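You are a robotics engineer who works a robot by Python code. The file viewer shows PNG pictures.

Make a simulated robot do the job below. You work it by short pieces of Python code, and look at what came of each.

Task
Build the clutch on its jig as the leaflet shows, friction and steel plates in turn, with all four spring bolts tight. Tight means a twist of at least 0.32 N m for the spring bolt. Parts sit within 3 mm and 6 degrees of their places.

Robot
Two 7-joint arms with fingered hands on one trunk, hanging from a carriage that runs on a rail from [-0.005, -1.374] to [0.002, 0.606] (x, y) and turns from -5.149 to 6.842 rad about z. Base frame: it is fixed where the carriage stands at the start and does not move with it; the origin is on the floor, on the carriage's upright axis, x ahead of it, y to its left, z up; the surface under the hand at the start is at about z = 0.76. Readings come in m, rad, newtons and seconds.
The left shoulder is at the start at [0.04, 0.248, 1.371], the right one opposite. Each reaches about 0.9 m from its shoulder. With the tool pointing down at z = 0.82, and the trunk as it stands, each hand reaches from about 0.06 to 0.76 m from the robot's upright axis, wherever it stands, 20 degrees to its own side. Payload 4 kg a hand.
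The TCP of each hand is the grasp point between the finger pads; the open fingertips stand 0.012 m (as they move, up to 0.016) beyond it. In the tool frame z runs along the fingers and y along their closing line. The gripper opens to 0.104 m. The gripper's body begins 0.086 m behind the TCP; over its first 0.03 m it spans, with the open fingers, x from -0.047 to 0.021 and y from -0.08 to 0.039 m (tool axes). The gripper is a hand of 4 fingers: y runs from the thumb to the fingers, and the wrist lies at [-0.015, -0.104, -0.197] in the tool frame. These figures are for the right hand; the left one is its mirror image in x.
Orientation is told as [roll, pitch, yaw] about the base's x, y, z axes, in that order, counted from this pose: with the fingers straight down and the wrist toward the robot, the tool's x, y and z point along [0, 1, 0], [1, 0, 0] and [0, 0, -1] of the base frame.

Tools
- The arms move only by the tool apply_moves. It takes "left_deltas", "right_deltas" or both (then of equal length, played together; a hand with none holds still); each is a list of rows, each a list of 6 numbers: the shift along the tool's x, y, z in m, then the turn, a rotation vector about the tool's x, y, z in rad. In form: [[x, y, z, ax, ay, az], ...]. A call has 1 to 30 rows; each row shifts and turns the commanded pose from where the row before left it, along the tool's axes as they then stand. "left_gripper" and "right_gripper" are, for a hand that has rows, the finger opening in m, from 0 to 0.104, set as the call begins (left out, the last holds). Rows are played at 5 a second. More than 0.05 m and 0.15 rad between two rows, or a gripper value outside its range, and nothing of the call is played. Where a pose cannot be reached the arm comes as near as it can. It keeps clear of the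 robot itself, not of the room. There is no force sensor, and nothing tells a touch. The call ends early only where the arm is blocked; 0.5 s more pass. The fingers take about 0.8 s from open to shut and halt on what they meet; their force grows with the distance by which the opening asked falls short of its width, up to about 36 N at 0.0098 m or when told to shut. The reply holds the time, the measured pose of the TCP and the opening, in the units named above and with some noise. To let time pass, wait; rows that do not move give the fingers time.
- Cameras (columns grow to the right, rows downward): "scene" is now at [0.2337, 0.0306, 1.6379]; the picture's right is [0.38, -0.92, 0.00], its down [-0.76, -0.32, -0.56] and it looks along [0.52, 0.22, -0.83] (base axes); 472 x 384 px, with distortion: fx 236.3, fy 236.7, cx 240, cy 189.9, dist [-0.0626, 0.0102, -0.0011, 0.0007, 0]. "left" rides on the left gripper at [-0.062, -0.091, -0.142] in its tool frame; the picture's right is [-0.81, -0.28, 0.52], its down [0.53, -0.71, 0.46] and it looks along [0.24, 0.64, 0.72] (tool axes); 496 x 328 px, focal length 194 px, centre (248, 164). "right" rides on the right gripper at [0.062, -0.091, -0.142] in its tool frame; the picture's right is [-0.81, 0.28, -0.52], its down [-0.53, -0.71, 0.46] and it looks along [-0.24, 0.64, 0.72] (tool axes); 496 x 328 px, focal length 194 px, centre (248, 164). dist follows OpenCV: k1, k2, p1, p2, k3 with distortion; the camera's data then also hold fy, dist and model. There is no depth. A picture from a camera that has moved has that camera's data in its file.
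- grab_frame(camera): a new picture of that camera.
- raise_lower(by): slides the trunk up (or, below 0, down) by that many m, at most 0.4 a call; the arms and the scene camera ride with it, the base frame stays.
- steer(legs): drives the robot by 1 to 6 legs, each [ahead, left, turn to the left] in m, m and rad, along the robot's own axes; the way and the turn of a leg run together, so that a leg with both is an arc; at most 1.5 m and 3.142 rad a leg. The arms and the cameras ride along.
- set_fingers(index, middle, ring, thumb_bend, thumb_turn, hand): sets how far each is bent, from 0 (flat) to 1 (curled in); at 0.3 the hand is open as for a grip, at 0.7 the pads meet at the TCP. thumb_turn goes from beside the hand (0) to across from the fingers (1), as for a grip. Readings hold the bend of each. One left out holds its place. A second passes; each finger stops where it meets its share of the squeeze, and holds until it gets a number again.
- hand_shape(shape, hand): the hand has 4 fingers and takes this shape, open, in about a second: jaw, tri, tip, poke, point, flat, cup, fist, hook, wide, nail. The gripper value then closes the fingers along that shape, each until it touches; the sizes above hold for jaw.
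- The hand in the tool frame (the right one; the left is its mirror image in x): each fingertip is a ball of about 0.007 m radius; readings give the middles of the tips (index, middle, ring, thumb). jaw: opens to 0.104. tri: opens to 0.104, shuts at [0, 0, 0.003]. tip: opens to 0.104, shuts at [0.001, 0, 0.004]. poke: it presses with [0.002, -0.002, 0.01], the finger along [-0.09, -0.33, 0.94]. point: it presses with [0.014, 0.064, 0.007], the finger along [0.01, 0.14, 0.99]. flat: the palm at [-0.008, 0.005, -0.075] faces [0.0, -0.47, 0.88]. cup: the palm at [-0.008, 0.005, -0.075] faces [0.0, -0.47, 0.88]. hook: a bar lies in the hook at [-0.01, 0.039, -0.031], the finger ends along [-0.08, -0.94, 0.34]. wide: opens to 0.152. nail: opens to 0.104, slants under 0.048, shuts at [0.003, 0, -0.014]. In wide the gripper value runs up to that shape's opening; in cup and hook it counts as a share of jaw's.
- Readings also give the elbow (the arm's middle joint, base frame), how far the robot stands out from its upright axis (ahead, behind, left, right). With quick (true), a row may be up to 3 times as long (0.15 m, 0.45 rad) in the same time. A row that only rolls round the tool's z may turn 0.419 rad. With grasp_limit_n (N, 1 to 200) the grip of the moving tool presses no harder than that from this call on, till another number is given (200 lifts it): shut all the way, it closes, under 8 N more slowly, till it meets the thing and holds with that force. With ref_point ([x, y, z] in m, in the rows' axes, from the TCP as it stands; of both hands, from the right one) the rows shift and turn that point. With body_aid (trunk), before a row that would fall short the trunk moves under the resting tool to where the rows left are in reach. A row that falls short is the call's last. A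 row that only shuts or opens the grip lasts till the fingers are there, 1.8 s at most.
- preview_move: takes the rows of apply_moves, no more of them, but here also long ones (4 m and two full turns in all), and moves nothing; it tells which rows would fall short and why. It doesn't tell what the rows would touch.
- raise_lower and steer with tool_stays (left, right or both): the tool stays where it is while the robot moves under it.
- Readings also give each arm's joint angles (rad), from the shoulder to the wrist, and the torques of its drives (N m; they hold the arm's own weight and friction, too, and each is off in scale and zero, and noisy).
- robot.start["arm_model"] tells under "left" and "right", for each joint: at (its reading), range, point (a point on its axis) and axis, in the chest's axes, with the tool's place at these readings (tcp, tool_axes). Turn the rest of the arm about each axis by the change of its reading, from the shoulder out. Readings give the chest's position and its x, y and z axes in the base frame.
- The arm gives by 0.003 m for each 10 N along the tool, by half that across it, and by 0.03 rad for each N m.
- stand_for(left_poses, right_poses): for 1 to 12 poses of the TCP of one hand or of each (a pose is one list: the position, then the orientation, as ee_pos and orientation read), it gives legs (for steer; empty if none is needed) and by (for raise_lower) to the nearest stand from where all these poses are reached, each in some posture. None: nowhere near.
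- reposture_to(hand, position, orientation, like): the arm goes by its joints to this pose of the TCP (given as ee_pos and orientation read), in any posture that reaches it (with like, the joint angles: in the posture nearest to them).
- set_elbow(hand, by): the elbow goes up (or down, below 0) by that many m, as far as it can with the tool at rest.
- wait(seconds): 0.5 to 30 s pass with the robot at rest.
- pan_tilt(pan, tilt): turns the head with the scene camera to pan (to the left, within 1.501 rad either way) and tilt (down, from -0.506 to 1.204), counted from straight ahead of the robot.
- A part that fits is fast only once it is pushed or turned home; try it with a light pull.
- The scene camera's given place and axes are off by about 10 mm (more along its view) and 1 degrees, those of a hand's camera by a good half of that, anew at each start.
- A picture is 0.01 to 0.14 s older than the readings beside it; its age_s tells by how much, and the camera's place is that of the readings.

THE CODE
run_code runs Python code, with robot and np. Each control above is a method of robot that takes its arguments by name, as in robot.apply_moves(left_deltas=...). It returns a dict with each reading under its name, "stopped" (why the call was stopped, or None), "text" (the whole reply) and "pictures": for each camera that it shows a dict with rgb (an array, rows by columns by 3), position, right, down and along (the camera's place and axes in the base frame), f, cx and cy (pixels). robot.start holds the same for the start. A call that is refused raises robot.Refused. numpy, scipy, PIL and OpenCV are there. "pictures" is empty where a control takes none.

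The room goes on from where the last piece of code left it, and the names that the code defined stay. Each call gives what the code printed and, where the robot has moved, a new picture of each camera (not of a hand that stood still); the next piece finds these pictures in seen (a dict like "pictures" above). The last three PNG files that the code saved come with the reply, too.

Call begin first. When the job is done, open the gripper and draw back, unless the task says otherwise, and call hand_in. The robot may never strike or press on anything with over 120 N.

Request:
begin()

```text
The code runs in /workdir/runs/start0.
time_s: 0.0
left_ee_pos: [0.3068, 0.422, 1.0658]
left_orientation: [0.001, 0.0, 0.0]
left_finger_gap: 0.1037
left_shape: jaw
left_bend: [0.3, 0.3, 0.3, 0.3, 0.97]
left_fingertips: [[-0.0053, 0.0582, 0.0026], [0.011, 0.0594, 0.0042], [0.0277, 0.0595, 0.0], [0.0006, -0.0603, 0.0023]]
left_joint angles: [-0.84, 0.567, 0.777, 2.501, 0.894, -1.215, 0.082]
left_joint torques: [-0.8, 5.34, 5.15, 4.66, -0.09, 0.72, -0.02]
left_elbow: [-0.139, 0.4402, 1.1788]
right_ee_pos: [0.5391, -0.0145, 1.1017]
right_orientation: [0.0, 0.001, -0.001]
right_finger_gap: 0.1035
right_shape: jaw
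right_bend: [0.3, 0.3, 0.3, 0.3, 0.97]
right_fingertips: [[0.0058, 0.0584, 0.0035], [-0.0109, 0.06, 0.0042], [-0.0285, 0.059, -0.0002], [-0.0001, -0.0594, 0.0022]]
right_joint angles: [0.511, -0.012, -0.609, 1.843, -0.087, -1.738, 0.588]
right_joint torques: [13.42, -4.3, 2.22, 6.24, -0.34, 0.52, 0.08]
right_elbow: [0.2222, -0.2273, 1.096]
trunk travel left (down, up): [-0.493, 0.27]
robot x, y, heading: [0.0024, 0.0, -0.001]
stands out: [0.616, 0.212, 0.52, 0.315]
chest position: [-0.0007, 0.0002, 1.3709]
chest axes: [[1.0, 0.0, 0.0], [0.0, 1.0, 0.0], [0.0, 0.0, 1.0]]
head pan, tilt: [0.393, 0.974]
at 0 s; pictures: scene, right, left
```

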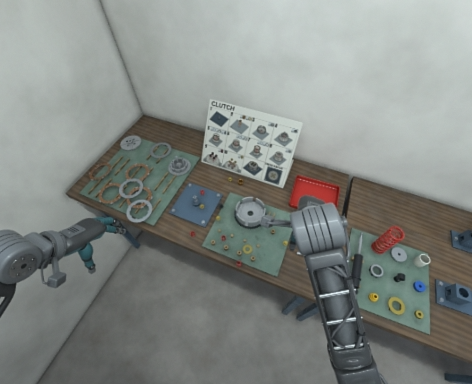

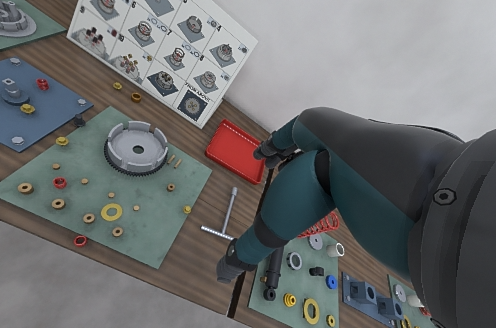

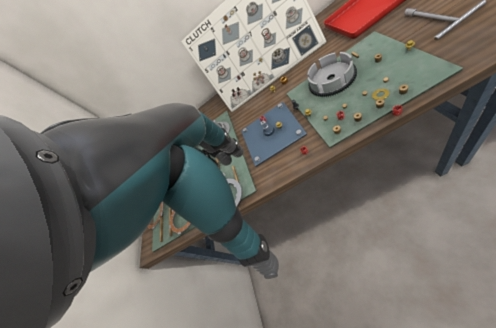

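```python
import cv2, json
from PIL import Image
s=robot.start
print(s.keys())
for k,p in s['pictures'].items():
    print(k,{a:(b if a!='rgb' else b.shape) for a,b in p.items()})
print(json.dumps(s['arm_model'],default=str))
def up(img,name,box=None,k=3):
    if box is not None:
        x0,y0,x1,y1=box; img=img[y0:y1,x0:x1]
    im=cv2.resize(img,None,fx=k,fy=k,interpolation=cv2.INTER_CUBIC)
    Image.fromarray(im).save(name)
up(s['pictures']['scene']['rgb'],'a.png',(60,80,360,300),4)
up(s['pictures']['right']['rgb'],'b.png',(0,0,300,280),4)
```

```text
dict_keys(['stopped', 'text', 'time_s', 'left_ee_pos', 'left_orientation', 'left_finger_gap', 'left_shape', 'left_bend', 'left_fingertips', 'left_joint angles', 'left_joint torques', 'left_elbow', 'right_ee_pos', 'right_orientation', 'right_finger_gap', 'right_shape', 'right_bend', 'right_fingertips', 'right_joint angles', 'right_joint torques', 'right_elbow', 'trunk travel left (down, up)', 'robot x, y, heading', 'stands out', 'chest position', 'chest axes', 'head pan, tilt', 'pictures', 'arm_model'])
scene {'position': array([0.2337, 0.0306, 1.6379]), 'right': array([ 0.3828, -0.9238,  0.    ]), 'down': array([-0.764 , -0.3166, -0.5622]), 'along': array([ 0.5194,  0.2152, -0.827 ]), 'f': 236.3, 'cx': 240.0, 'cy': 189.9, 'fy': 236.7, 'dist': array([-0.0626,  0.0102, -0.0011,  0.0007,  0.    ]), 'model': 'radial', 'age_s': 0.094, 'rgb': (384, 472, 3)}
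right {'position': array([0.4489, 0.0488, 1.2429]), 'right': array([ 0.2754, -0.8101,  0.5175]), 'down': array([-0.7129, -0.5333, -0.4555]), 'along': array([ 0.645 , -0.2435, -0.7243]), 'f': 194.2, 'cx': 248.0, 'cy': 164.0, 'age_s': 0.083, 'rgb': (328, 496, 3)}
left {'position': array([0.2165, 0.3594, 1.2067]), 'right': array([-0.2747, -0.8107, -0.517 ]), 'down': array([-0.7137,  0.5323, -0.4553]), 'along': array([ 0.6443,  0.2439, -0.7248]), 'f': 194.2, 'cx': 248.0, 'cy': 164.0, 'age_s': 0.109, 'rgb': (328, 496, 3)}
{"left": {"at": [-0.84003, 0.56636, 0.77667, 2.50053, 0.89431, -1.21475, 0.08151], "range": [[-1.15192, 2.96706], [-0.40143, 2.56563], [-2.56563, 2.56563], [0.03491, 2.51327], [-2.86234, 2.86234], [-2.00713, 2.00713], [-3.00197, 3.00197]], "point": [[0.04, 0.1765, 0.0], [0.04, 0.2483, 0.0], [-0.0212, 0.3005, -0.0548], [-0.1406, 0.4406, -0.1914], [-0.026, 0.4564, -0.1767], [0.2024, 0.4382, -0.1088], [0.2355, 0.4382, -0.1528]], "axis": [[0.0, -1.0, 0.0], [0.6675, 0.0, -0.7446], [0.6284, -0.5366, 0.5632], [0.1828, -0.6019, -0.7774], [-0.9558, 0.0764, -0.2839], [-0.0651, -0.9967, -0.049], [-0.6019, 0.0001, 0.7986]], "slides": [false, false, false, false, false, false, false], "tcp": [0.3069, 0.4232, -0.3061], "tool_axes": [[0.0001, 1.0, 0.0], [1.0, -0.0001, 0.0001], [0.0001, 0.0, -1.0]]}, "right": {"at": [0.51121, -0.01257, -0.60947, 1.84307, -0.08796, -1.73905, 0.58887], "range": [[-1.15192, 2.96706], [-0.40143, 2.56563], [-2.56563, 2.56563], [0.03491, 2.51327], [-2.86234, 2.86234], [-2.00713, 2.00713], [-3.00197, 3.00197]], "point": [[0.04, -0.1765, 0.0], [0.04, -0.2483, 0.0], [0.0876, -0.2471, -0.0849], [0.2206, -0.2266, -0.2704], [0.3033, -0.1599, -0.2224], [0.4357, -0.0289, -0.0725], [0.4688, -0.0289, -0.1164]], "axis": [[0.0, -1.0, 0.0], [-0.8721, 0.0, -0.4893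], [0.4893, 0.0125, -0.872], [0.5043, -0.8198, 0.2712], [0.5538, 0.548, 0.6269], [0.4441, -0.8313, 0.3344], [0.6017, 0.0001, -0.7988]], "slides": [false, false, false, false, false, false, false], "tcp": [0.5401, -0.0139, -0.2698], "tool_axes": [[-0.0006, 1.0, -0.0003], [1.0, 0.0006, -0.0002], [-0.0002, -0.0003, -1.0]]}}
at 0 s; pictures: a.png, b.png
```

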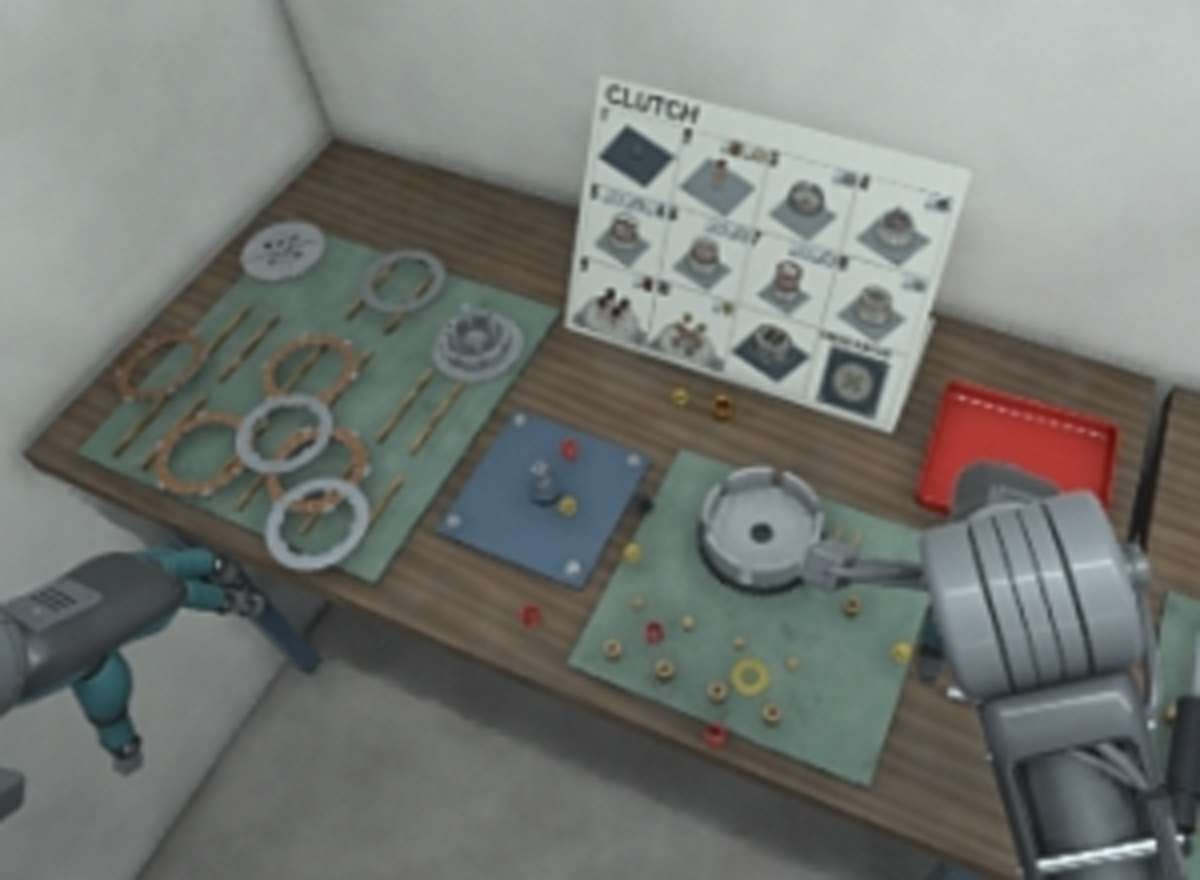

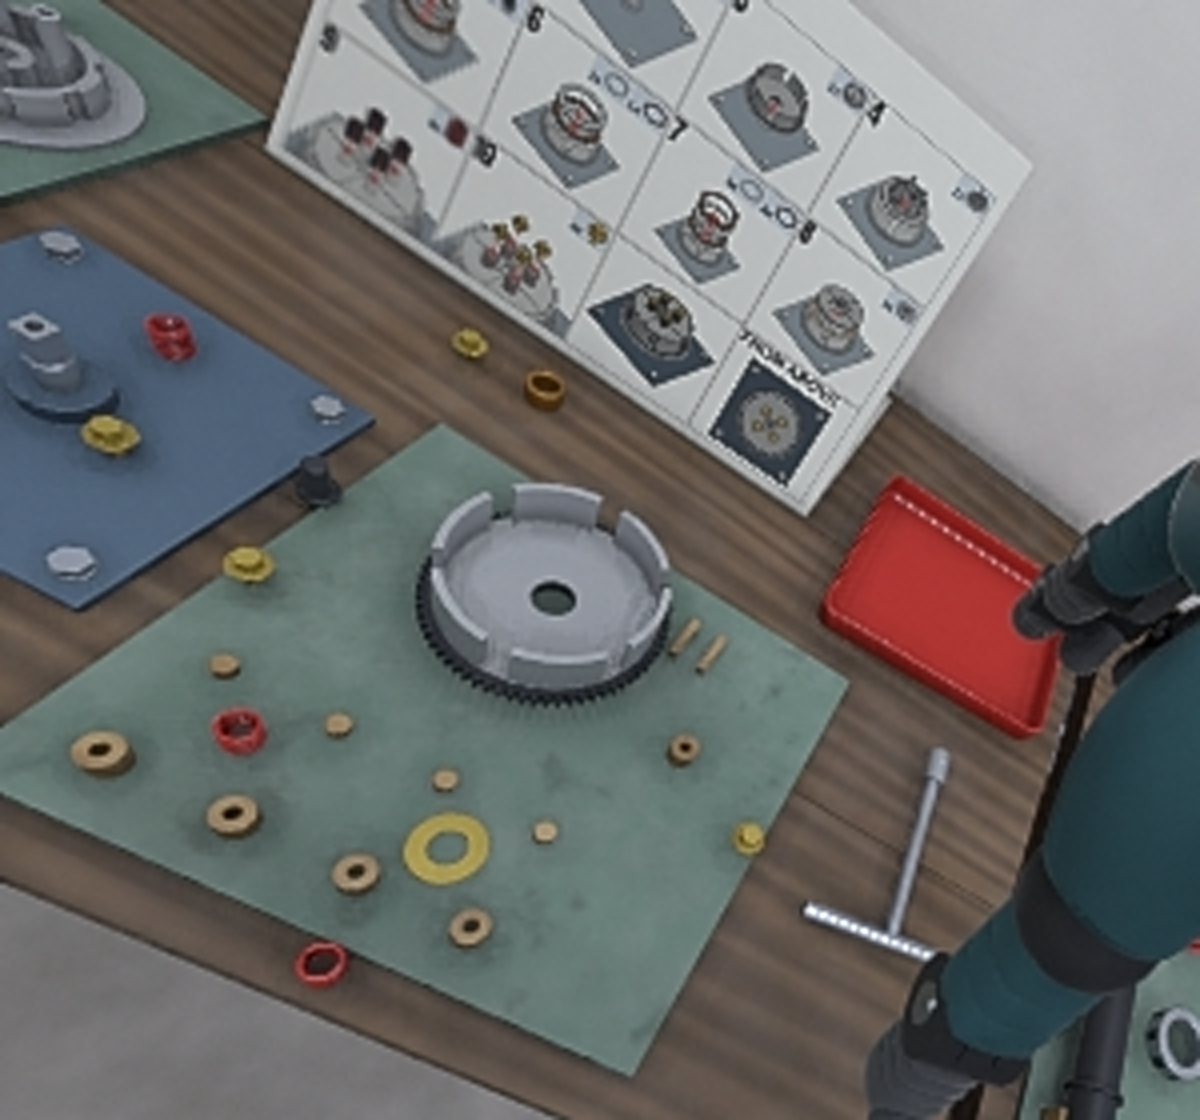

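```python
from scipy.spatial.transform import Rotation as Rot
import time
R0=np.array([[0,1,0],[1,0,0],[0,0,-1.]]).T
def rpy2R(o): return Rot.from_euler('xyz',o).as_matrix()@R0
def R2rpy(R): return Rot.from_matrix(R@R0.T).as_euler('xyz')
def ray(p,u,v):
    x=(u-p['cx'])/p['f']; y=(v-p['cy'])/p.get('fy',p['f'])
    if 'dist' in p and p['dist'] is not None:
        K=np.array([[p['f'],0,p['cx']],[0,p.get('fy',p['f']),p['cy']],[0,0,1]])
        x,y=cv2.undistortPoints(np.array([[[u,v]]],float),K,np.array(p['dist']))[0,0]
    d=np.array(p['along'])+x*np.array(p['right'])+y*np.array(p['down'])
    return np.array(p['position']),d/np.linalg.norm(d)
def onz(p,u,v,z=0.76):
    o,d=ray(p,u,v); return o+d*(z-o[2])/d[2]
def proj(p,X):
    X=np.atleast_2d(X)-np.array(p['position'])
    c=np.stack([X@np.array(p['right']),X@np.array(p['down']),X@np.array(p['along'])],1)
    x=c[:,0]/c[:,2]; y=c[:,1]/c[:,2]
    if 'dist' in p and p['dist'] is not None:
        k1,k2,p1,p2,k3=p['dist']; r2=x*x+y*y; g=1+k1*r2+k2*r2**2+k3*r2**3
        x,y=x*g+2*p1*x*y+p2*(r2+2*x*x), y*g+p1*(r2+2*y*y)+2*p2*x*y
    return np.stack([p['cx']+p['f']*x,p['cy']+p.get('fy',p['f'])*y],1)
P=s['pictures']['scene']
for n,(u,v) in dict(leafBL=(201.5,162),leafBR=(283,187),jig=(196,203),basket=(251,213),hub=(180,166),pp=(131,143),ring1=(160,150),tabFL=(66,194),tabBL=(143,115),tray=(315,193),matFL=(80,191),matFR=(154,225),matBR=(200,158),m2FL=(202,246),m2FR=(277,276),m2BL=(230,193)).items():
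    print(n,onz(P,u,v).round(3))
P=s['pictures']['right']
for n,(u,v) in dict(leafBL=(67,38),leafBR=(202,129),basket=(138,150),wrenchtip=(235,189),wrenchT=(223,234)).items():
    print(n,onz(P,u,v).round(3))
print(s['text'])
```

```text
leafBL [0.865 0.496 0.76 ]
leafBR [0.874 0.085 0.76 ]
jig [0.648 0.409 0.76 ]
basket [0.694 0.171 0.76 ]
hub [0.803 0.581 0.76 ]
pp [0.841 0.906 0.76 ]
ring1 [0.856 0.732 0.76 ]
tabFL [0.457 0.989 0.76 ]
tabBL [1.056 0.985 0.76 ]
tray [ 0.898 -0.058  0.76 ]
matFL [0.496 0.938 0.76 ]
matFR [0.488 0.52  0.76 ]
matBR [0.886 0.515 0.76 ]
m2FL [0.485 0.295 0.76 ]
m2FR [ 0.488 -0.01   0.76 ]
m2BL [0.753 0.294 0.76 ]
leafBL [0.9   0.503 0.76 ]
leafBR [0.896 0.077 0.76 ]
basket [0.714 0.173 0.76 ]
wrenchtip [ 0.765 -0.104  0.76 ]
wrenchT [ 0.627 -0.119  0.76 ]
time_s: 0.0
left_ee_pos: [0.3068, 0.422, 1.0658]
left_orientation: [0.001, 0.0, 0.0]
left_finger_gap: 0.1037
left_shape: jaw
left_bend: [0.3, 0.3, 0.3, 0.3, 0.97]
left_fingertips: [[-0.0053, 0.0582, 0.0026], [0.011, 0.0594, 0.0042], [0.0277, 0.0595, 0.0], [0.0006, -0.0603, 0.0023]]
left_joint angles: [-0.84, 0.567, 0.777, 2.501, 0.894, -1.215, 0.082]
left_joint torques: [-0.8, 5.34, 5.15, 4.66, -0.09, 0.72, -0.02]
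left_elbow: [-0.139, 0.4402, 1.1788]
right_ee_pos: [0.5391, -0.0145, 1.1017]
right_orientation: [0.0, 0.001, -0.001]
right_finger_gap: 0.1035
right_shape: jaw
right_bend: [0.3, 0.3, 0.3, 0.3, 0.97]
right_fingertips: [[0.0058, 0.0584, 0.0035], [-0.0109, 0.06, 0.0042], [-0.0285, 0.059, -0.0002], [-0.0001, -0.0594, 0.0022]]
right_joint angles: [0.511, -0.012, -0.609, 1.843, -0.087, -1.738, 0.588]
right_joint torques: [13.42, -4.3, 2.22, 6.24, -0.34, 0.52, 0.08]
right_elbow: [0.2222, -0.2273, 1.096]
trunk travel left (down, up): [-0.493, 0.27]
robot x, y, heading: [0.0024, 0.0, -0.001]
stands out: [0.616, 0.212, 0.52, 0.315]
chest position: [-0.0007, 0.0002, 1.3709]
chest axes: [[1.0, 0.0, 0.0], [0.0, 1.0, 0.0], [0.0, 0.0, 1.0]]
head pan, tilt: [0.393, 0.974]
at 0 s; pictures: none, as the robot has not moved
```

```python
ST={'last':s}
def upd(r):
    if 'left_ee_pos' in r: ST['last']=r
    return r
def pose(h,r=None):
    r=r or ST['last']; return np.array(r[h+'_ee_pos']),rpy2R(r[h+'_orientation'])
# camera in tool frame
CAM={}
for h in ('left','right'):
    p,R=pose(h,s); P=s['pictures'][h]
    CAM[h]=(R.T@(P['position']-p), R.T@np.stack([P['right'],P['down'],P['along']],1))
    print(h,CAM[h][0].round(4),CAM[h][1].round(3))
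def rows_between(p0,Ra,p1,Rb,step=0.04,astep=0.12,nmin=1):
    rv=Rot.from_matrix(Ra.T@Rb).as_rotvec()
    n=max(nmin,int(np.ceil(np.linalg.norm(p1-p0)/step-1e-9)),int(np.ceil(np.linalg.norm(rv)/astep-1e-9)))
    rows=[];R=Ra.copy()
    for i in range(n):
        rows.append(list(R.T@((p1-p0)/n))+list(rv/n)); R=R@Rot.from_rotvec(rv/n).as_matrix()
    return [[float(x) for x in r] for r in rows]
def tool_for_cam(h,cpos,look,upv=(0,0,1),roll=0):
    a=np.array(look,float)-cpos; a/=np.linalg.norm(a)
    r=np.cross(a,upv); r/=np.linalg.norm(r); d=np.cross(a,r)
    C=np.stack([r,d,a],1)@Rot.from_rotvec([0,0,roll]).as_matrix()
    R=C@CAM[h][1].T
    return np.array(cpos)-R@CAM[h][0],R
for h in ('left','right'):
  for roll in (0,-0.5,0.5):
    p,R=tool_for_cam(h,np.array([0.68,0.29,1.02]),[0.93,0.29,0.9],roll=roll)
    print(h,roll,p.round(3),R2rpy(R).round(2))
r=upd(robot.wait(seconds=1.0))
g=robot.grab_frame(camera='scene'); print(g.keys())
up(g['pictures']['scene']['rgb'],'a.png',(60,80,360,300),4)
```

```text
left [-0.0625 -0.0903 -0.141 ] [[-0.811  0.532  0.243]
 [-0.275 -0.714  0.644]
 [ 0.516  0.456  0.725]]
right [ 0.0632 -0.0904 -0.1411] [[-0.81  -0.534 -0.243]
 [ 0.276 -0.712  0.646]
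 [-0.518  0.456  0.724]]
left 0 [0.824 0.293 0.914] [-0.68 -0.37  0.3 ]
left -0.5 [0.825 0.277 0.917] [-1.1  -0.17  0.63]
left 0.5 [0.826 0.308 0.919] [-0.19 -0.42 -0.11]
right 0 [0.824 0.287 0.913] [ 0.68 -0.37 -0.3 ]
right -0.5 [0.826 0.271 0.918] [ 0.2  -0.41  0.11]
right 0.5 [0.825 0.304 0.916] [ 1.1  -0.17 -0.63]
dict_keys(['stopped', 'text', 'taken', 'pictures'])
at 1 s; pictures: scene, a.png
```

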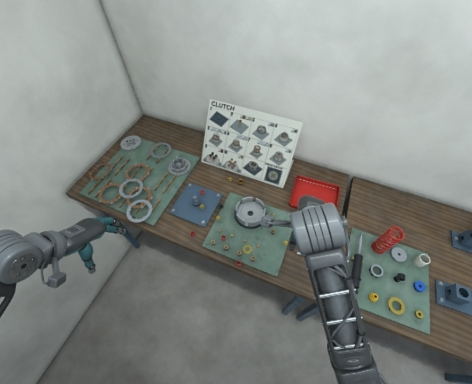

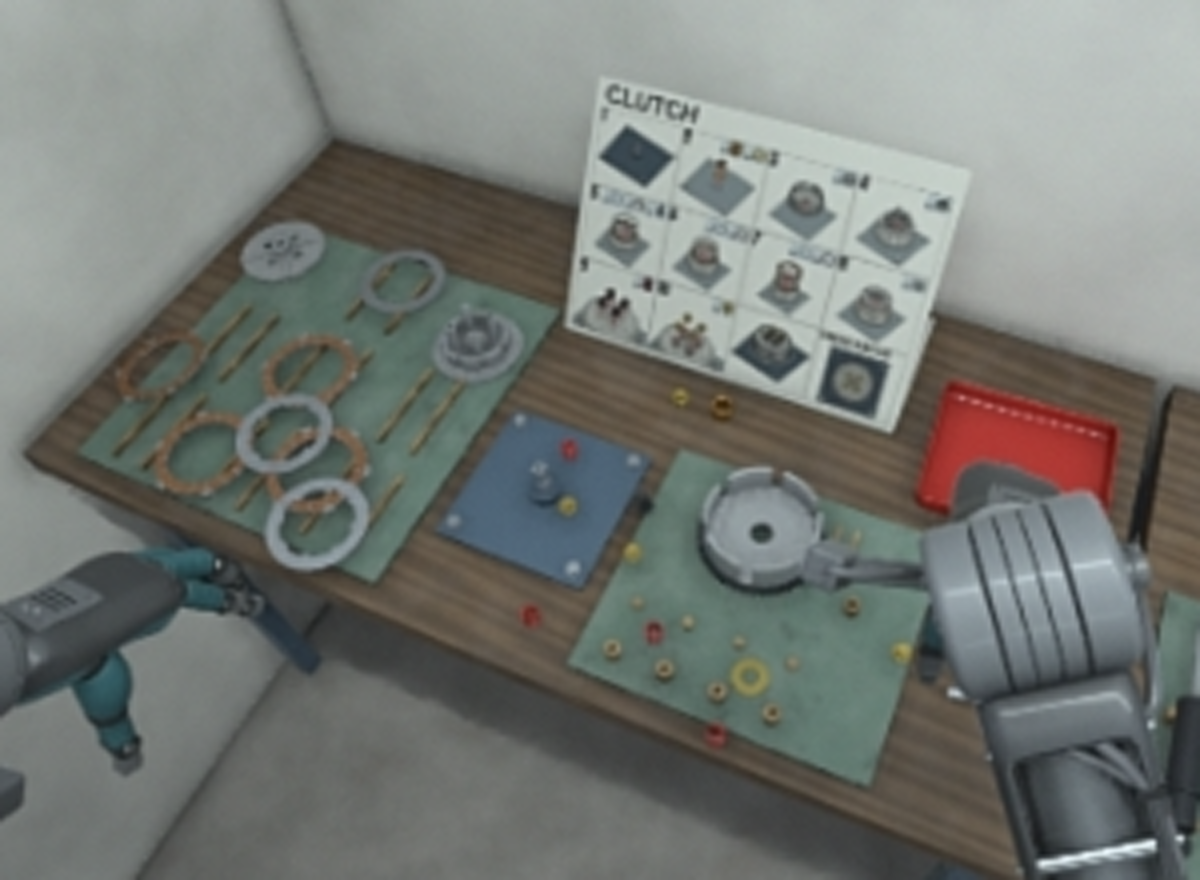

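```python
def brief(r,hs=('left','right')):
    out=[]
    for h in hs:
        out.append(f"{h}: {np.round(r[h+'_ee_pos'],4).tolist()} {np.round(r[h+'_orientation'],3).tolist()} gap {r[h+'_finger_gap']}")
    print(f"t={r['time_s']}",' | '.join(out),'stopped:',r['stopped'])
def goto(h,p,R=None,step=0.04,astep=0.12,grip=None,quiet=False,**kw):
    p0,Ra=pose(h); 
    if R is None: R=Ra
    rows=rows_between(p0,Ra,np.array(p,float),R,step,astep)
    for i in range(0,len(rows),30):
        a={h+'_deltas':rows[i:i+30]}
        if grip is not None: a[h+'_gripper']=grip
        r=upd(robot.apply_moves(**a,**kw))
        if r['stopped']: break
    if not quiet or r['stopped']: brief(r,(h,))
    return r
r=upd(robot.steer(legs=[[0,0.35,0]])); print(r['text'])
r=upd(robot.raise_lower(by=-0.08)); brief(r)
p,R=tool_for_cam('right',np.array([0.66,0.29,1.06]),[0.93,0.22,0.88],roll=-0.3)
print(p,R2rpy(R))
p0,Ra=pose('right')
print(robot.preview_move(right_deltas=rows_between(p0,Ra,p,R))['text'])
```

```text
time_s: 3.7
left_ee_pos: [0.308, 0.7764, 1.0642]
left_orientation: [0.001, 0.0, 0.002]
left_finger_gap: 0.1037
left_shape: jaw
left_bend: [0.3, 0.3, 0.3, 0.3, 0.97]
left_fingertips: [[-0.0053, 0.0582, 0.0026], [0.011, 0.0594, 0.0042], [0.0277, 0.0595, 0.0], [0.0006, -0.0603, 0.0023]]
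left_joint angles: [-0.84, 0.565, 0.777, 2.501, 0.894, -1.215, 0.082]
left_joint torques: [-0.83, 5.62, 5.08, 4.78, -0.07, 0.77, -0.02]
left_elbow: [-0.1377, 0.7911, 1.177]
right_ee_pos: [0.5412, 0.3386, 1.1019]
right_orientation: [0.0, 0.001, 0.001]
right_finger_gap: 0.1035
right_shape: jaw
right_bend: [0.3, 0.3, 0.3, 0.3, 0.97]
right_fingertips: [[0.0058, 0.0584, 0.0035], [-0.0109, 0.06, 0.0042], [-0.0285, 0.059, -0.0002], [-0.0001, -0.0594, 0.0022]]
right_joint angles: [0.511, -0.012, -0.609, 1.843, -0.087, -1.738, 0.588]
right_joint torques: [13.32, -4.71, 2.33, 6.27, -0.38, 0.53, 0.09]
right_elbow: [0.2234, 0.1251, 1.098]
trunk travel left (down, up): [-0.493, 0.27]
robot x, y, heading: [0.002, 0.3548, 0.002]
stands out: [0.616, 0.212, 0.52, 0.315]
chest position: [0.0013, 0.3527, 1.3717]
chest axes: [[1.0, 0.0019, 0.0], [-0.0019, 1.0, -0.0002], [0.0, 0.0002, 1.0]]
head pan, tilt: [0.393, 0.974]
t=5.3 left: [0.3079, 0.7759, 0.9846] [0.001, 0.0, 0.002] gap 0.1037 | right: [0.5418, 0.3397, 1.0219] [0.0, 0.001, 0.003] gap 0.1035 stopped: None
[0.78334074 0.24470331 0.93829097] [ 0.38473302 -0.29380524 -0.30906866]
every row is in reach
right fingertips at the last pose, as now bent (base frame): [[0.838, 0.234, 0.954], [0.836, 0.218, 0.947], [0.832, 0.201, 0.945], [0.73, 0.262, 0.919]]
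at 5 s; pictures: scene, right, left
```

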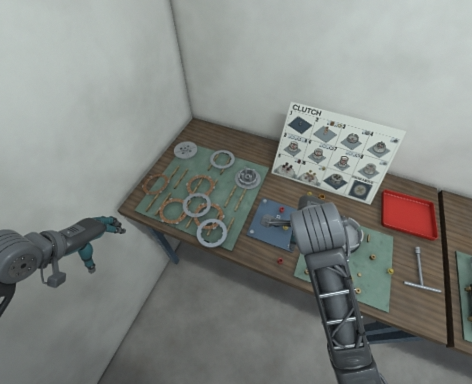

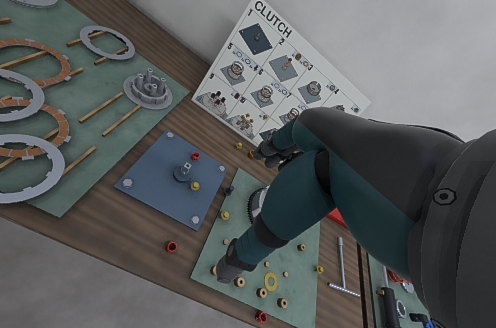

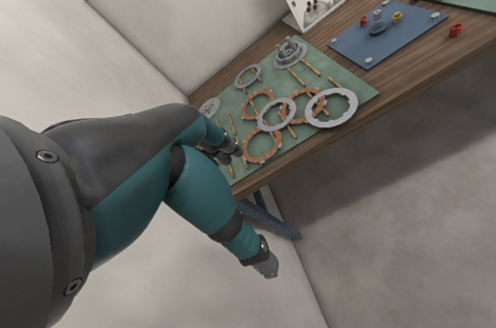

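```python
def tri(obs):
    A=np.zeros((3,3));b=np.zeros(3)
    for P,u,v in obs:
        o,d=ray(P,u,v); M=np.eye(3)-np.outer(d,d); A+=M; b+=M@o
    X=np.linalg.solve(A,b)
    return X,[np.round(proj(P,X)[0]-(u,v),1).tolist() for P,u,v in obs]
V={}
V['r0']=s['pictures']['right'];V['s0']=s['pictures']['scene'];V['l0']=s['pictures']['left']
V['r1']=seen['right'];V['s1']=seen['scene'];V['l1']=seen['left']
print('TL',tri([(V['s0'],210,99.5),(V['s1'],290,102),(V['l0'],181,41)]))
print('TR',tri([(V['s0'],302.5,123),(V['s1'],406,131),(V['r0'],258,41),(V['r1'],372,104)]))
print('BL',tri([(V['s0'],201.5,162),(V['s1'],271,173),(V['r0'],67,38),(V['r1'],192,98)]))
print('BR',tri([(V['s0'],283,187),(V['s1'],371,204),(V['r0'],202,129)]))
p,R=tool_for_cam('right',np.array([0.68,0.29,1.06]),[0.93,0.14,0.87],roll=-0.3)
print(p,R2rpy(R))
p0,Ra=pose('right')
print(robot.preview_move(right_deltas=rows_between(p0,Ra,p,R))['text'])
r=goto('right',p,R)
```

```text
TL (array([0.99373401, 0.488869  , 1.0338957 ]), [[-1.2, -0.8], [3.6, 0.2], [-0.7, 2.8]])
TR (array([1.01137649, 0.08396176, 1.02682164]), [[0.7, -1.3], [3.1, 0.2], [-4.4, 0.8], [-0.3, -0.5]])
BL (array([0.87438672, 0.49569411, 0.76940978]), [[0.8, -2.6], [2.3, -2.0], [-6.1, 1.5], [-2.4, 3.5]])
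BR (array([0.87384232, 0.08168595, 0.76879428]), [[0.9, -0.8], [1.3, -1.1], [-3.4, 1.7]])
[0.7850247  0.21194926 0.93770645] [ 0.38447425 -0.28933266 -0.59573968]
every row is in reach
right fingertips at the last pose, as now bent (base frame): [[0.834, 0.185, 0.953], [0.828, 0.171, 0.946], [0.819, 0.156, 0.944], [0.738, 0.243, 0.918]]
t=7.3 right: [0.7858, 0.2094, 0.9373] [0.384, -0.285, -0.597] gap 0.1037 stopped: None
at 7 s; pictures: scene, right
```

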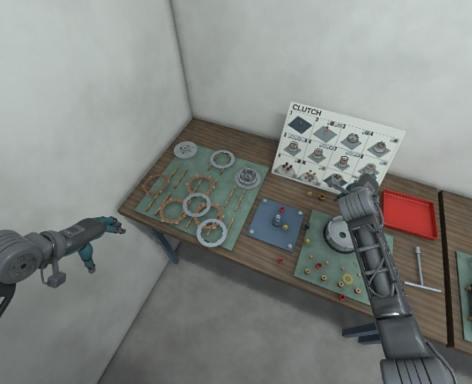

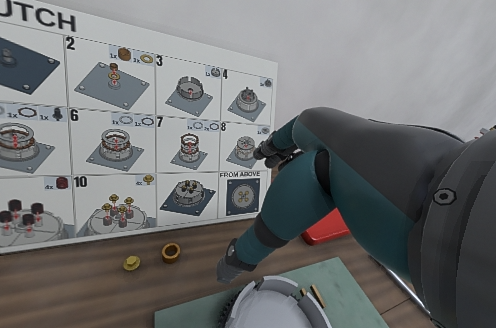

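```python
def grab(cam,n=1):
    Ps=[robot.grab_frame(camera=cam)['pictures'][cam] for i in range(n)]
    P=dict(Ps[-1])
    if n>1:
        P['rgb']=np.mean([q['rgb'].astype(float) for q in Ps],0).round().astype(np.uint8)
        for k in ('position','right','down','along'): P[k]=np.mean([q[k] for q in Ps],0)
    return P
def rect(P,O,ex,ey,w,h,res=0.0004):
    xs=np.arange(0,w,res);ys=np.arange(0,h,res)
    X,Y=np.meshgrid(xs,ys)
    pts=np.array(O)+X.reshape(-1,1)*np.array(ex)+Y.reshape(-1,1)*np.array(ey)
    uv=proj(P,pts).astype(np.float32).reshape(len(ys),len(xs),2)
    return cv2.remap(P['rgb'],uv[...,0],uv[...,1],cv2.INTER_CUBIC)
def save(im,name): Image.fromarray(im).save(name)
LO=np.array([1.005,0.51,1.04]);Lex=np.array([0,-1,0.]);Ley=np.array([-0.12,0,-0.265]);Ley/=np.linalg.norm(Ley)
P=grab('right',4);V['leaf1']=P
save(rect(P,LO,Lex,Ley,0.45,0.33,0.0003),'a.png')
```

```text
at 7 s; pictures: a.png
```

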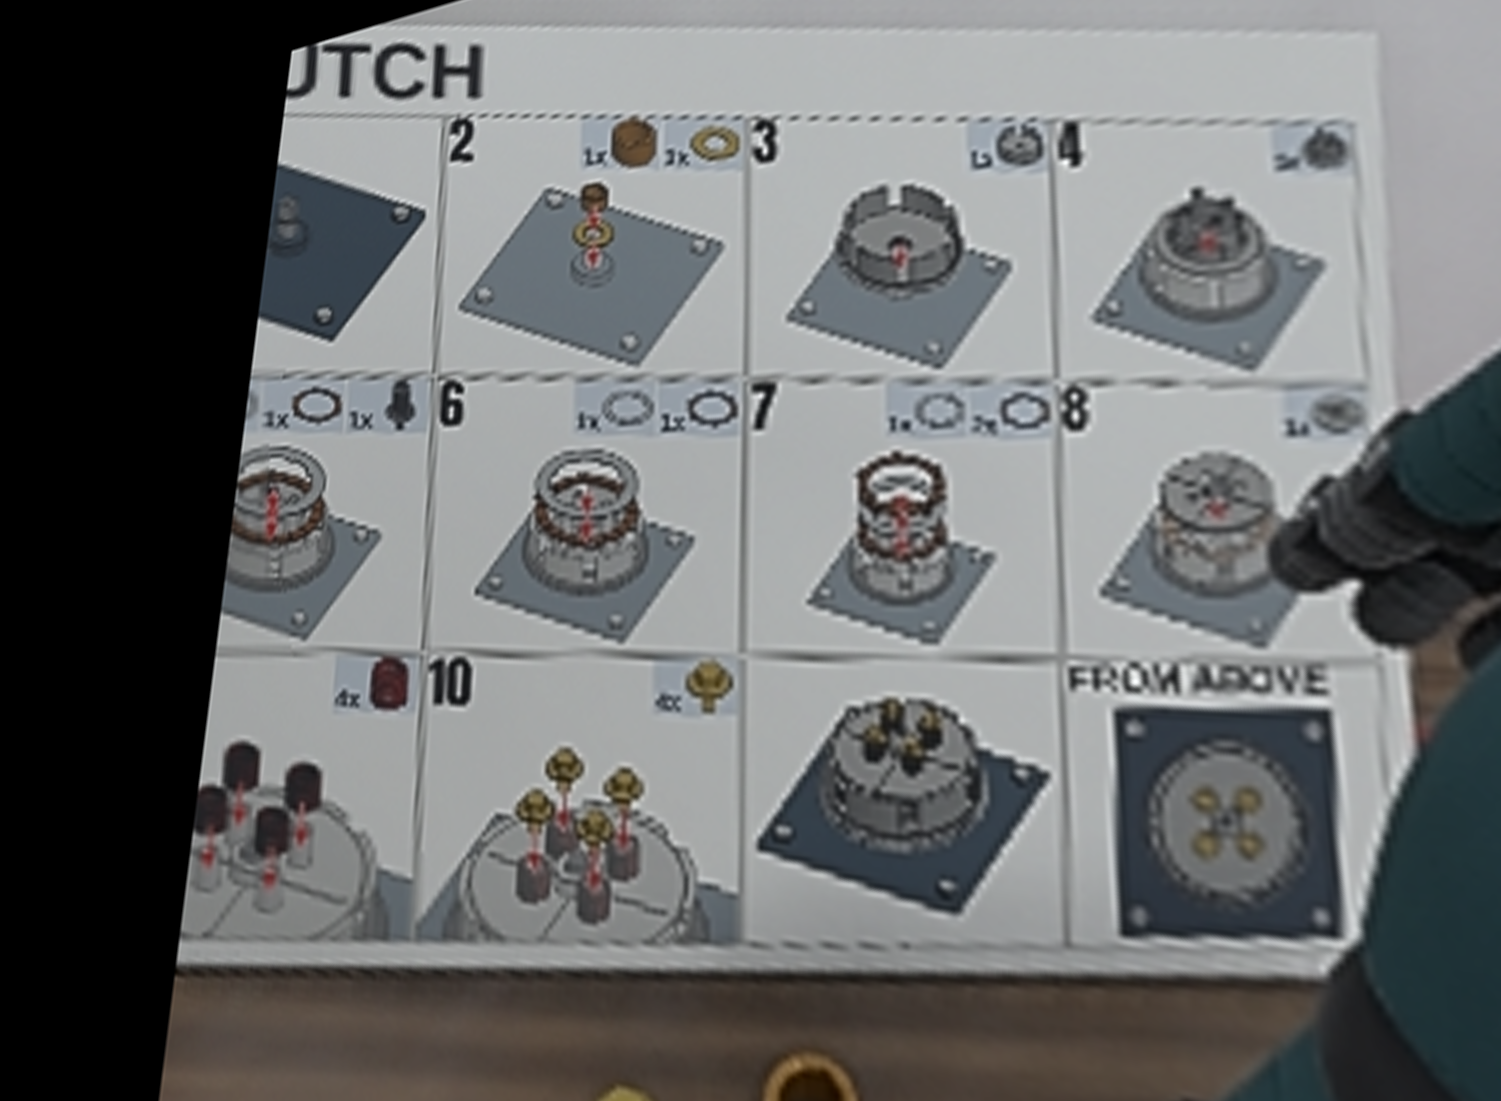

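```python
p,R=tool_for_cam('right',np.array([0.735,0.44,1.03]),[0.93,0.32,0.88],roll=-0.3)
print(p,R2rpy(R))
p0,Ra=pose('right')
pv=robot.preview_move(right_deltas=rows_between(p0,Ra,p,R));print(pv['text'])
```

```text
[0.83889068 0.36092834 0.90739406] [ 0.38433579 -0.28693458 -0.60693582]
right hand would fall short: row 4, 5 (row 4: the arm is stretched; short by 0.029 m and 0.0 rad; the last pose is in reach with the trunk moved by -0.2 m; with body_aid the robot looks for a place from which the rows are in reach)
right fingertips at the last pose, as now bent (base frame): [[0.887, 0.337, 0.923], [0.881, 0.322, 0.916], [0.872, 0.308, 0.914], [0.792, 0.395, 0.888]]
at 7 s; pictures: scene
```

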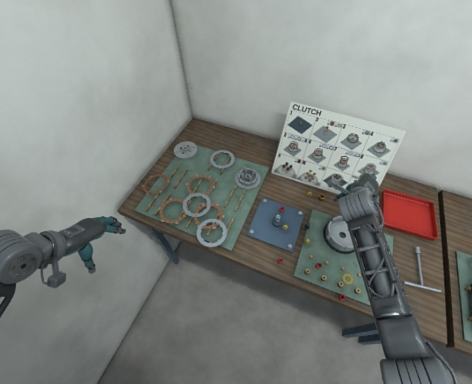

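```python
r=upd(robot.raise_lower(by=-0.1,tool_stays='right')); brief(r); print(r['left_elbow'],r['right_elbow'],r['chest position'])
p,R=tool_for_cam('right',np.array([0.72,0.44,1.03]),[0.93,0.31,0.88],roll=-0.3)
p0,Ra=pose('right')
pv=robot.preview_move(right_deltas=rows_between(p0,Ra,p,R));print(pv['text'])
if 'every row' in pv['text']:
    r=goto('right',p,R)
    P=grab('right',4);V['leaf2']=P
    save(rect(P,LO,Lex,Ley,0.3,0.33,0.00025),'a.png')
```

```text
t=9.5 left: [0.3078, 0.7768, 0.8856] [0.001, 0.0, 0.002] gap 0.1037 | right: [0.7847, 0.2112, 0.9396] [0.384, -0.287, -0.597] gap 0.1037 stopped: None
[-0.1403, 0.7935, 0.9963] [0.3015, 0.07, 0.9974] [0.0001, 0.352, 1.19]
every row is in reach
right fingertips at the last pose, as now bent (base frame): [[0.876, 0.332, 0.928], [0.87, 0.318, 0.922], [0.861, 0.303, 0.919], [0.782, 0.391, 0.89]]
t=11.1 right: [0.8257, 0.3557, 0.9102] [0.387, -0.325, -0.607] gap 0.1037 stopped: None
at 11 s; pictures: scene, right, left, a.png
```

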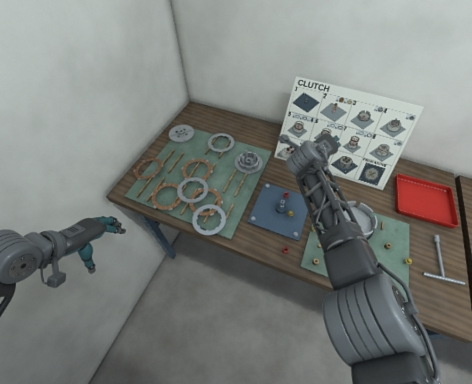

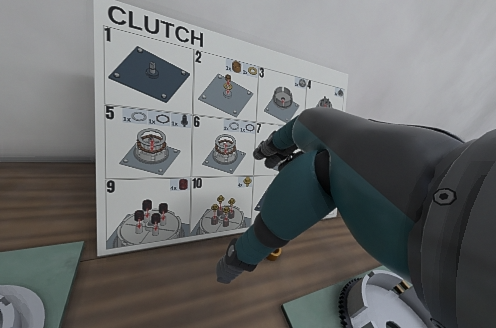

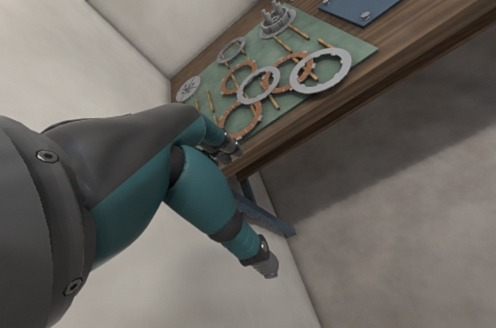

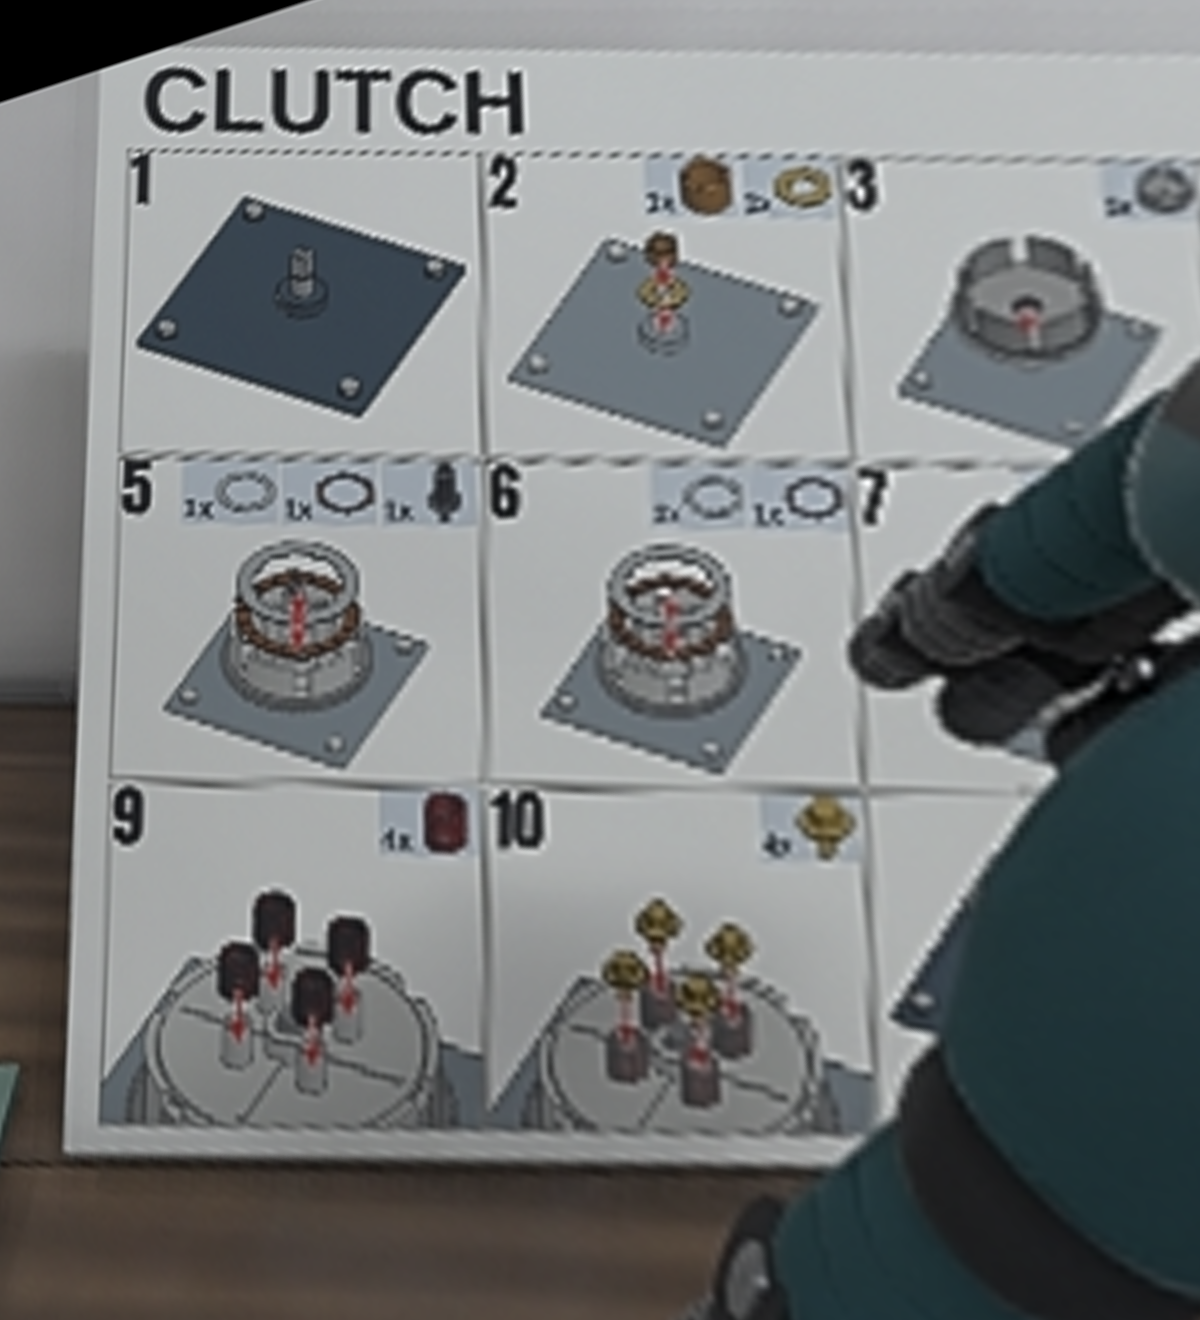

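```python
def Rdown(yaw=0,pitch=0,roll=0): return rpy2R([roll,pitch,yaw])
def topview(P,x0,x1,y0,y1,z=0.76,res=0.0004,grid=0.05):
    # up = +x, right = -y
    im=rect(P,[x1,y1,z],[0,-1,0],[-1,0,0],y1-y0,x1-x0,res).copy()
    if grid:
        for x in np.arange(np.ceil(x0/grid)*grid,x1,grid):
            v=int(round((x1-x)/res)); cv2.line(im,(0,v),(12,v),(255,255,0),1); cv2.putText(im,f'{x:.3f}',(14,v+4),0,0.45,(255,255,0),1)
        for y in np.arange(np.ceil(y0/grid)*grid,y1,grid):
            u=int(round((y1-y)/res)); cv2.line(im,(u,0),(u,12),(255,255,0),1); cv2.putText(im,f'{y:.3f}',(u-20,26),0,0.45,(255,255,0),1)
    return im
def snap(name,h='right',n=3):
    P=grab(h,n); 
    C=np.stack([P['right'],P['down'],P['along']],1)
    P['hand']=h
    V[name]=P; return P
r=goto('right',[0.72,0.26,0.92],Rdown(-0.3))
r=goto('right',[0.66,0.27,0.89],Rdown(0.0))
P=snap('j1'); up(P['rgb'],'a.png',(0,40,300,328),4)
```

```text
t=12.8 right: [0.7212, 0.2635, 0.9205] [0.0, 0.003, -0.298] gap 0.1037 stopped: None
t=14.1 right: [0.6614, 0.2714, 0.8897] [-0.002, -0.004, -0.004] gap 0.1037 stopped: None
at 14 s; pictures: scene, right, a.png
```

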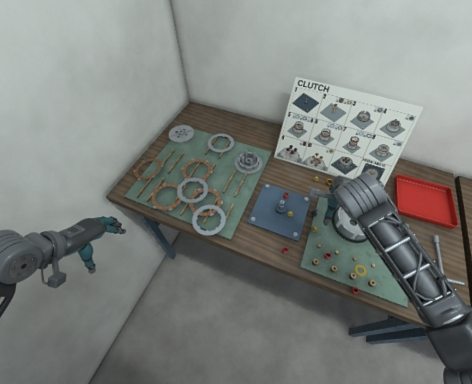

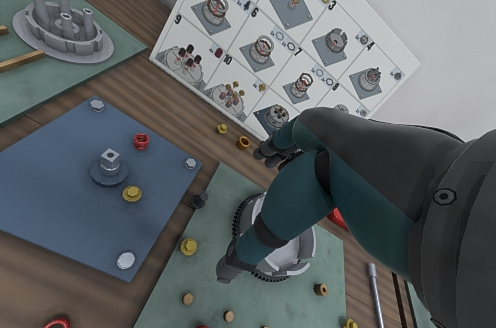

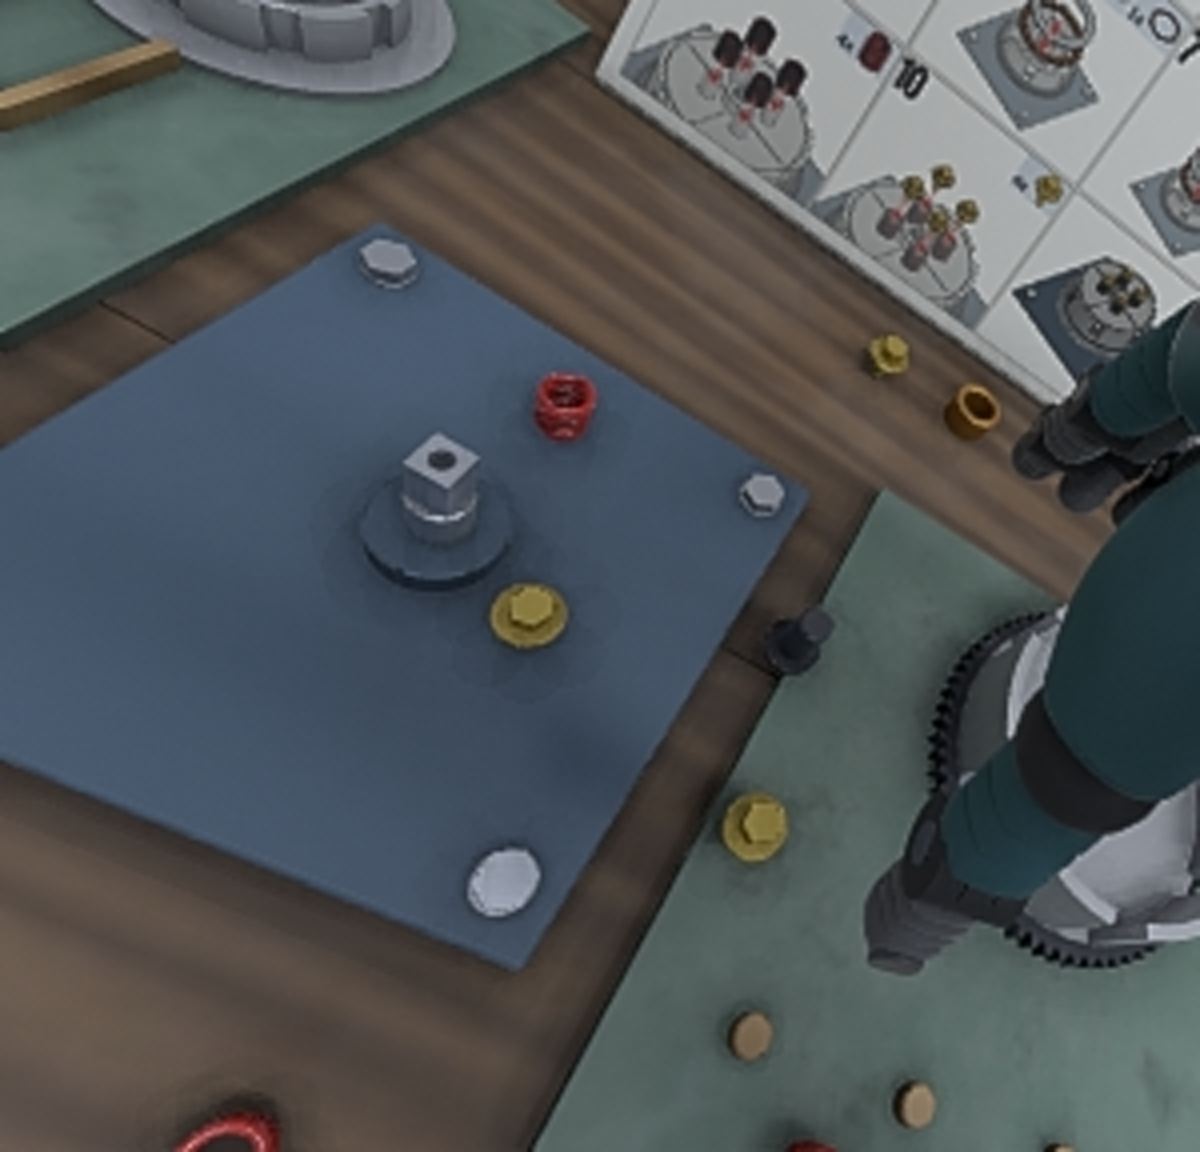

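```python
r=goto('right',[0.60,0.25,0.89],Rdown(-0.6))
P=snap('j2'); up(P['rgb'],'a.png',(0,40,300,328),4)
r=goto('right',[0.56,0.12,0.89],Rdown(-0.3))
P=snap('j3'); up(P['rgb'],'b.png',(0,40,300,328),4)
r=goto('right',[0.60,0.02,0.89],Rdown(0.3))
P=snap('j4'); up(P['rgb'],'c.png',(0,40,300,328),4)
```

```text
t=15.6 right: [0.5996, 0.2502, 0.8891] [0.001, 0.002, -0.599] gap 0.1037 stopped: None
t=17.7 right: [0.56, 0.1186, 0.8869] [0.002, -0.001, -0.306] gap 0.1037 stopped: None
t=20.1 right: [0.5982, 0.0201, 0.8938] [-0.004, -0.001, 0.306] gap 0.1037 stopped: None
at 20 s; pictures: scene, right, a.png, b.png, c.png
```

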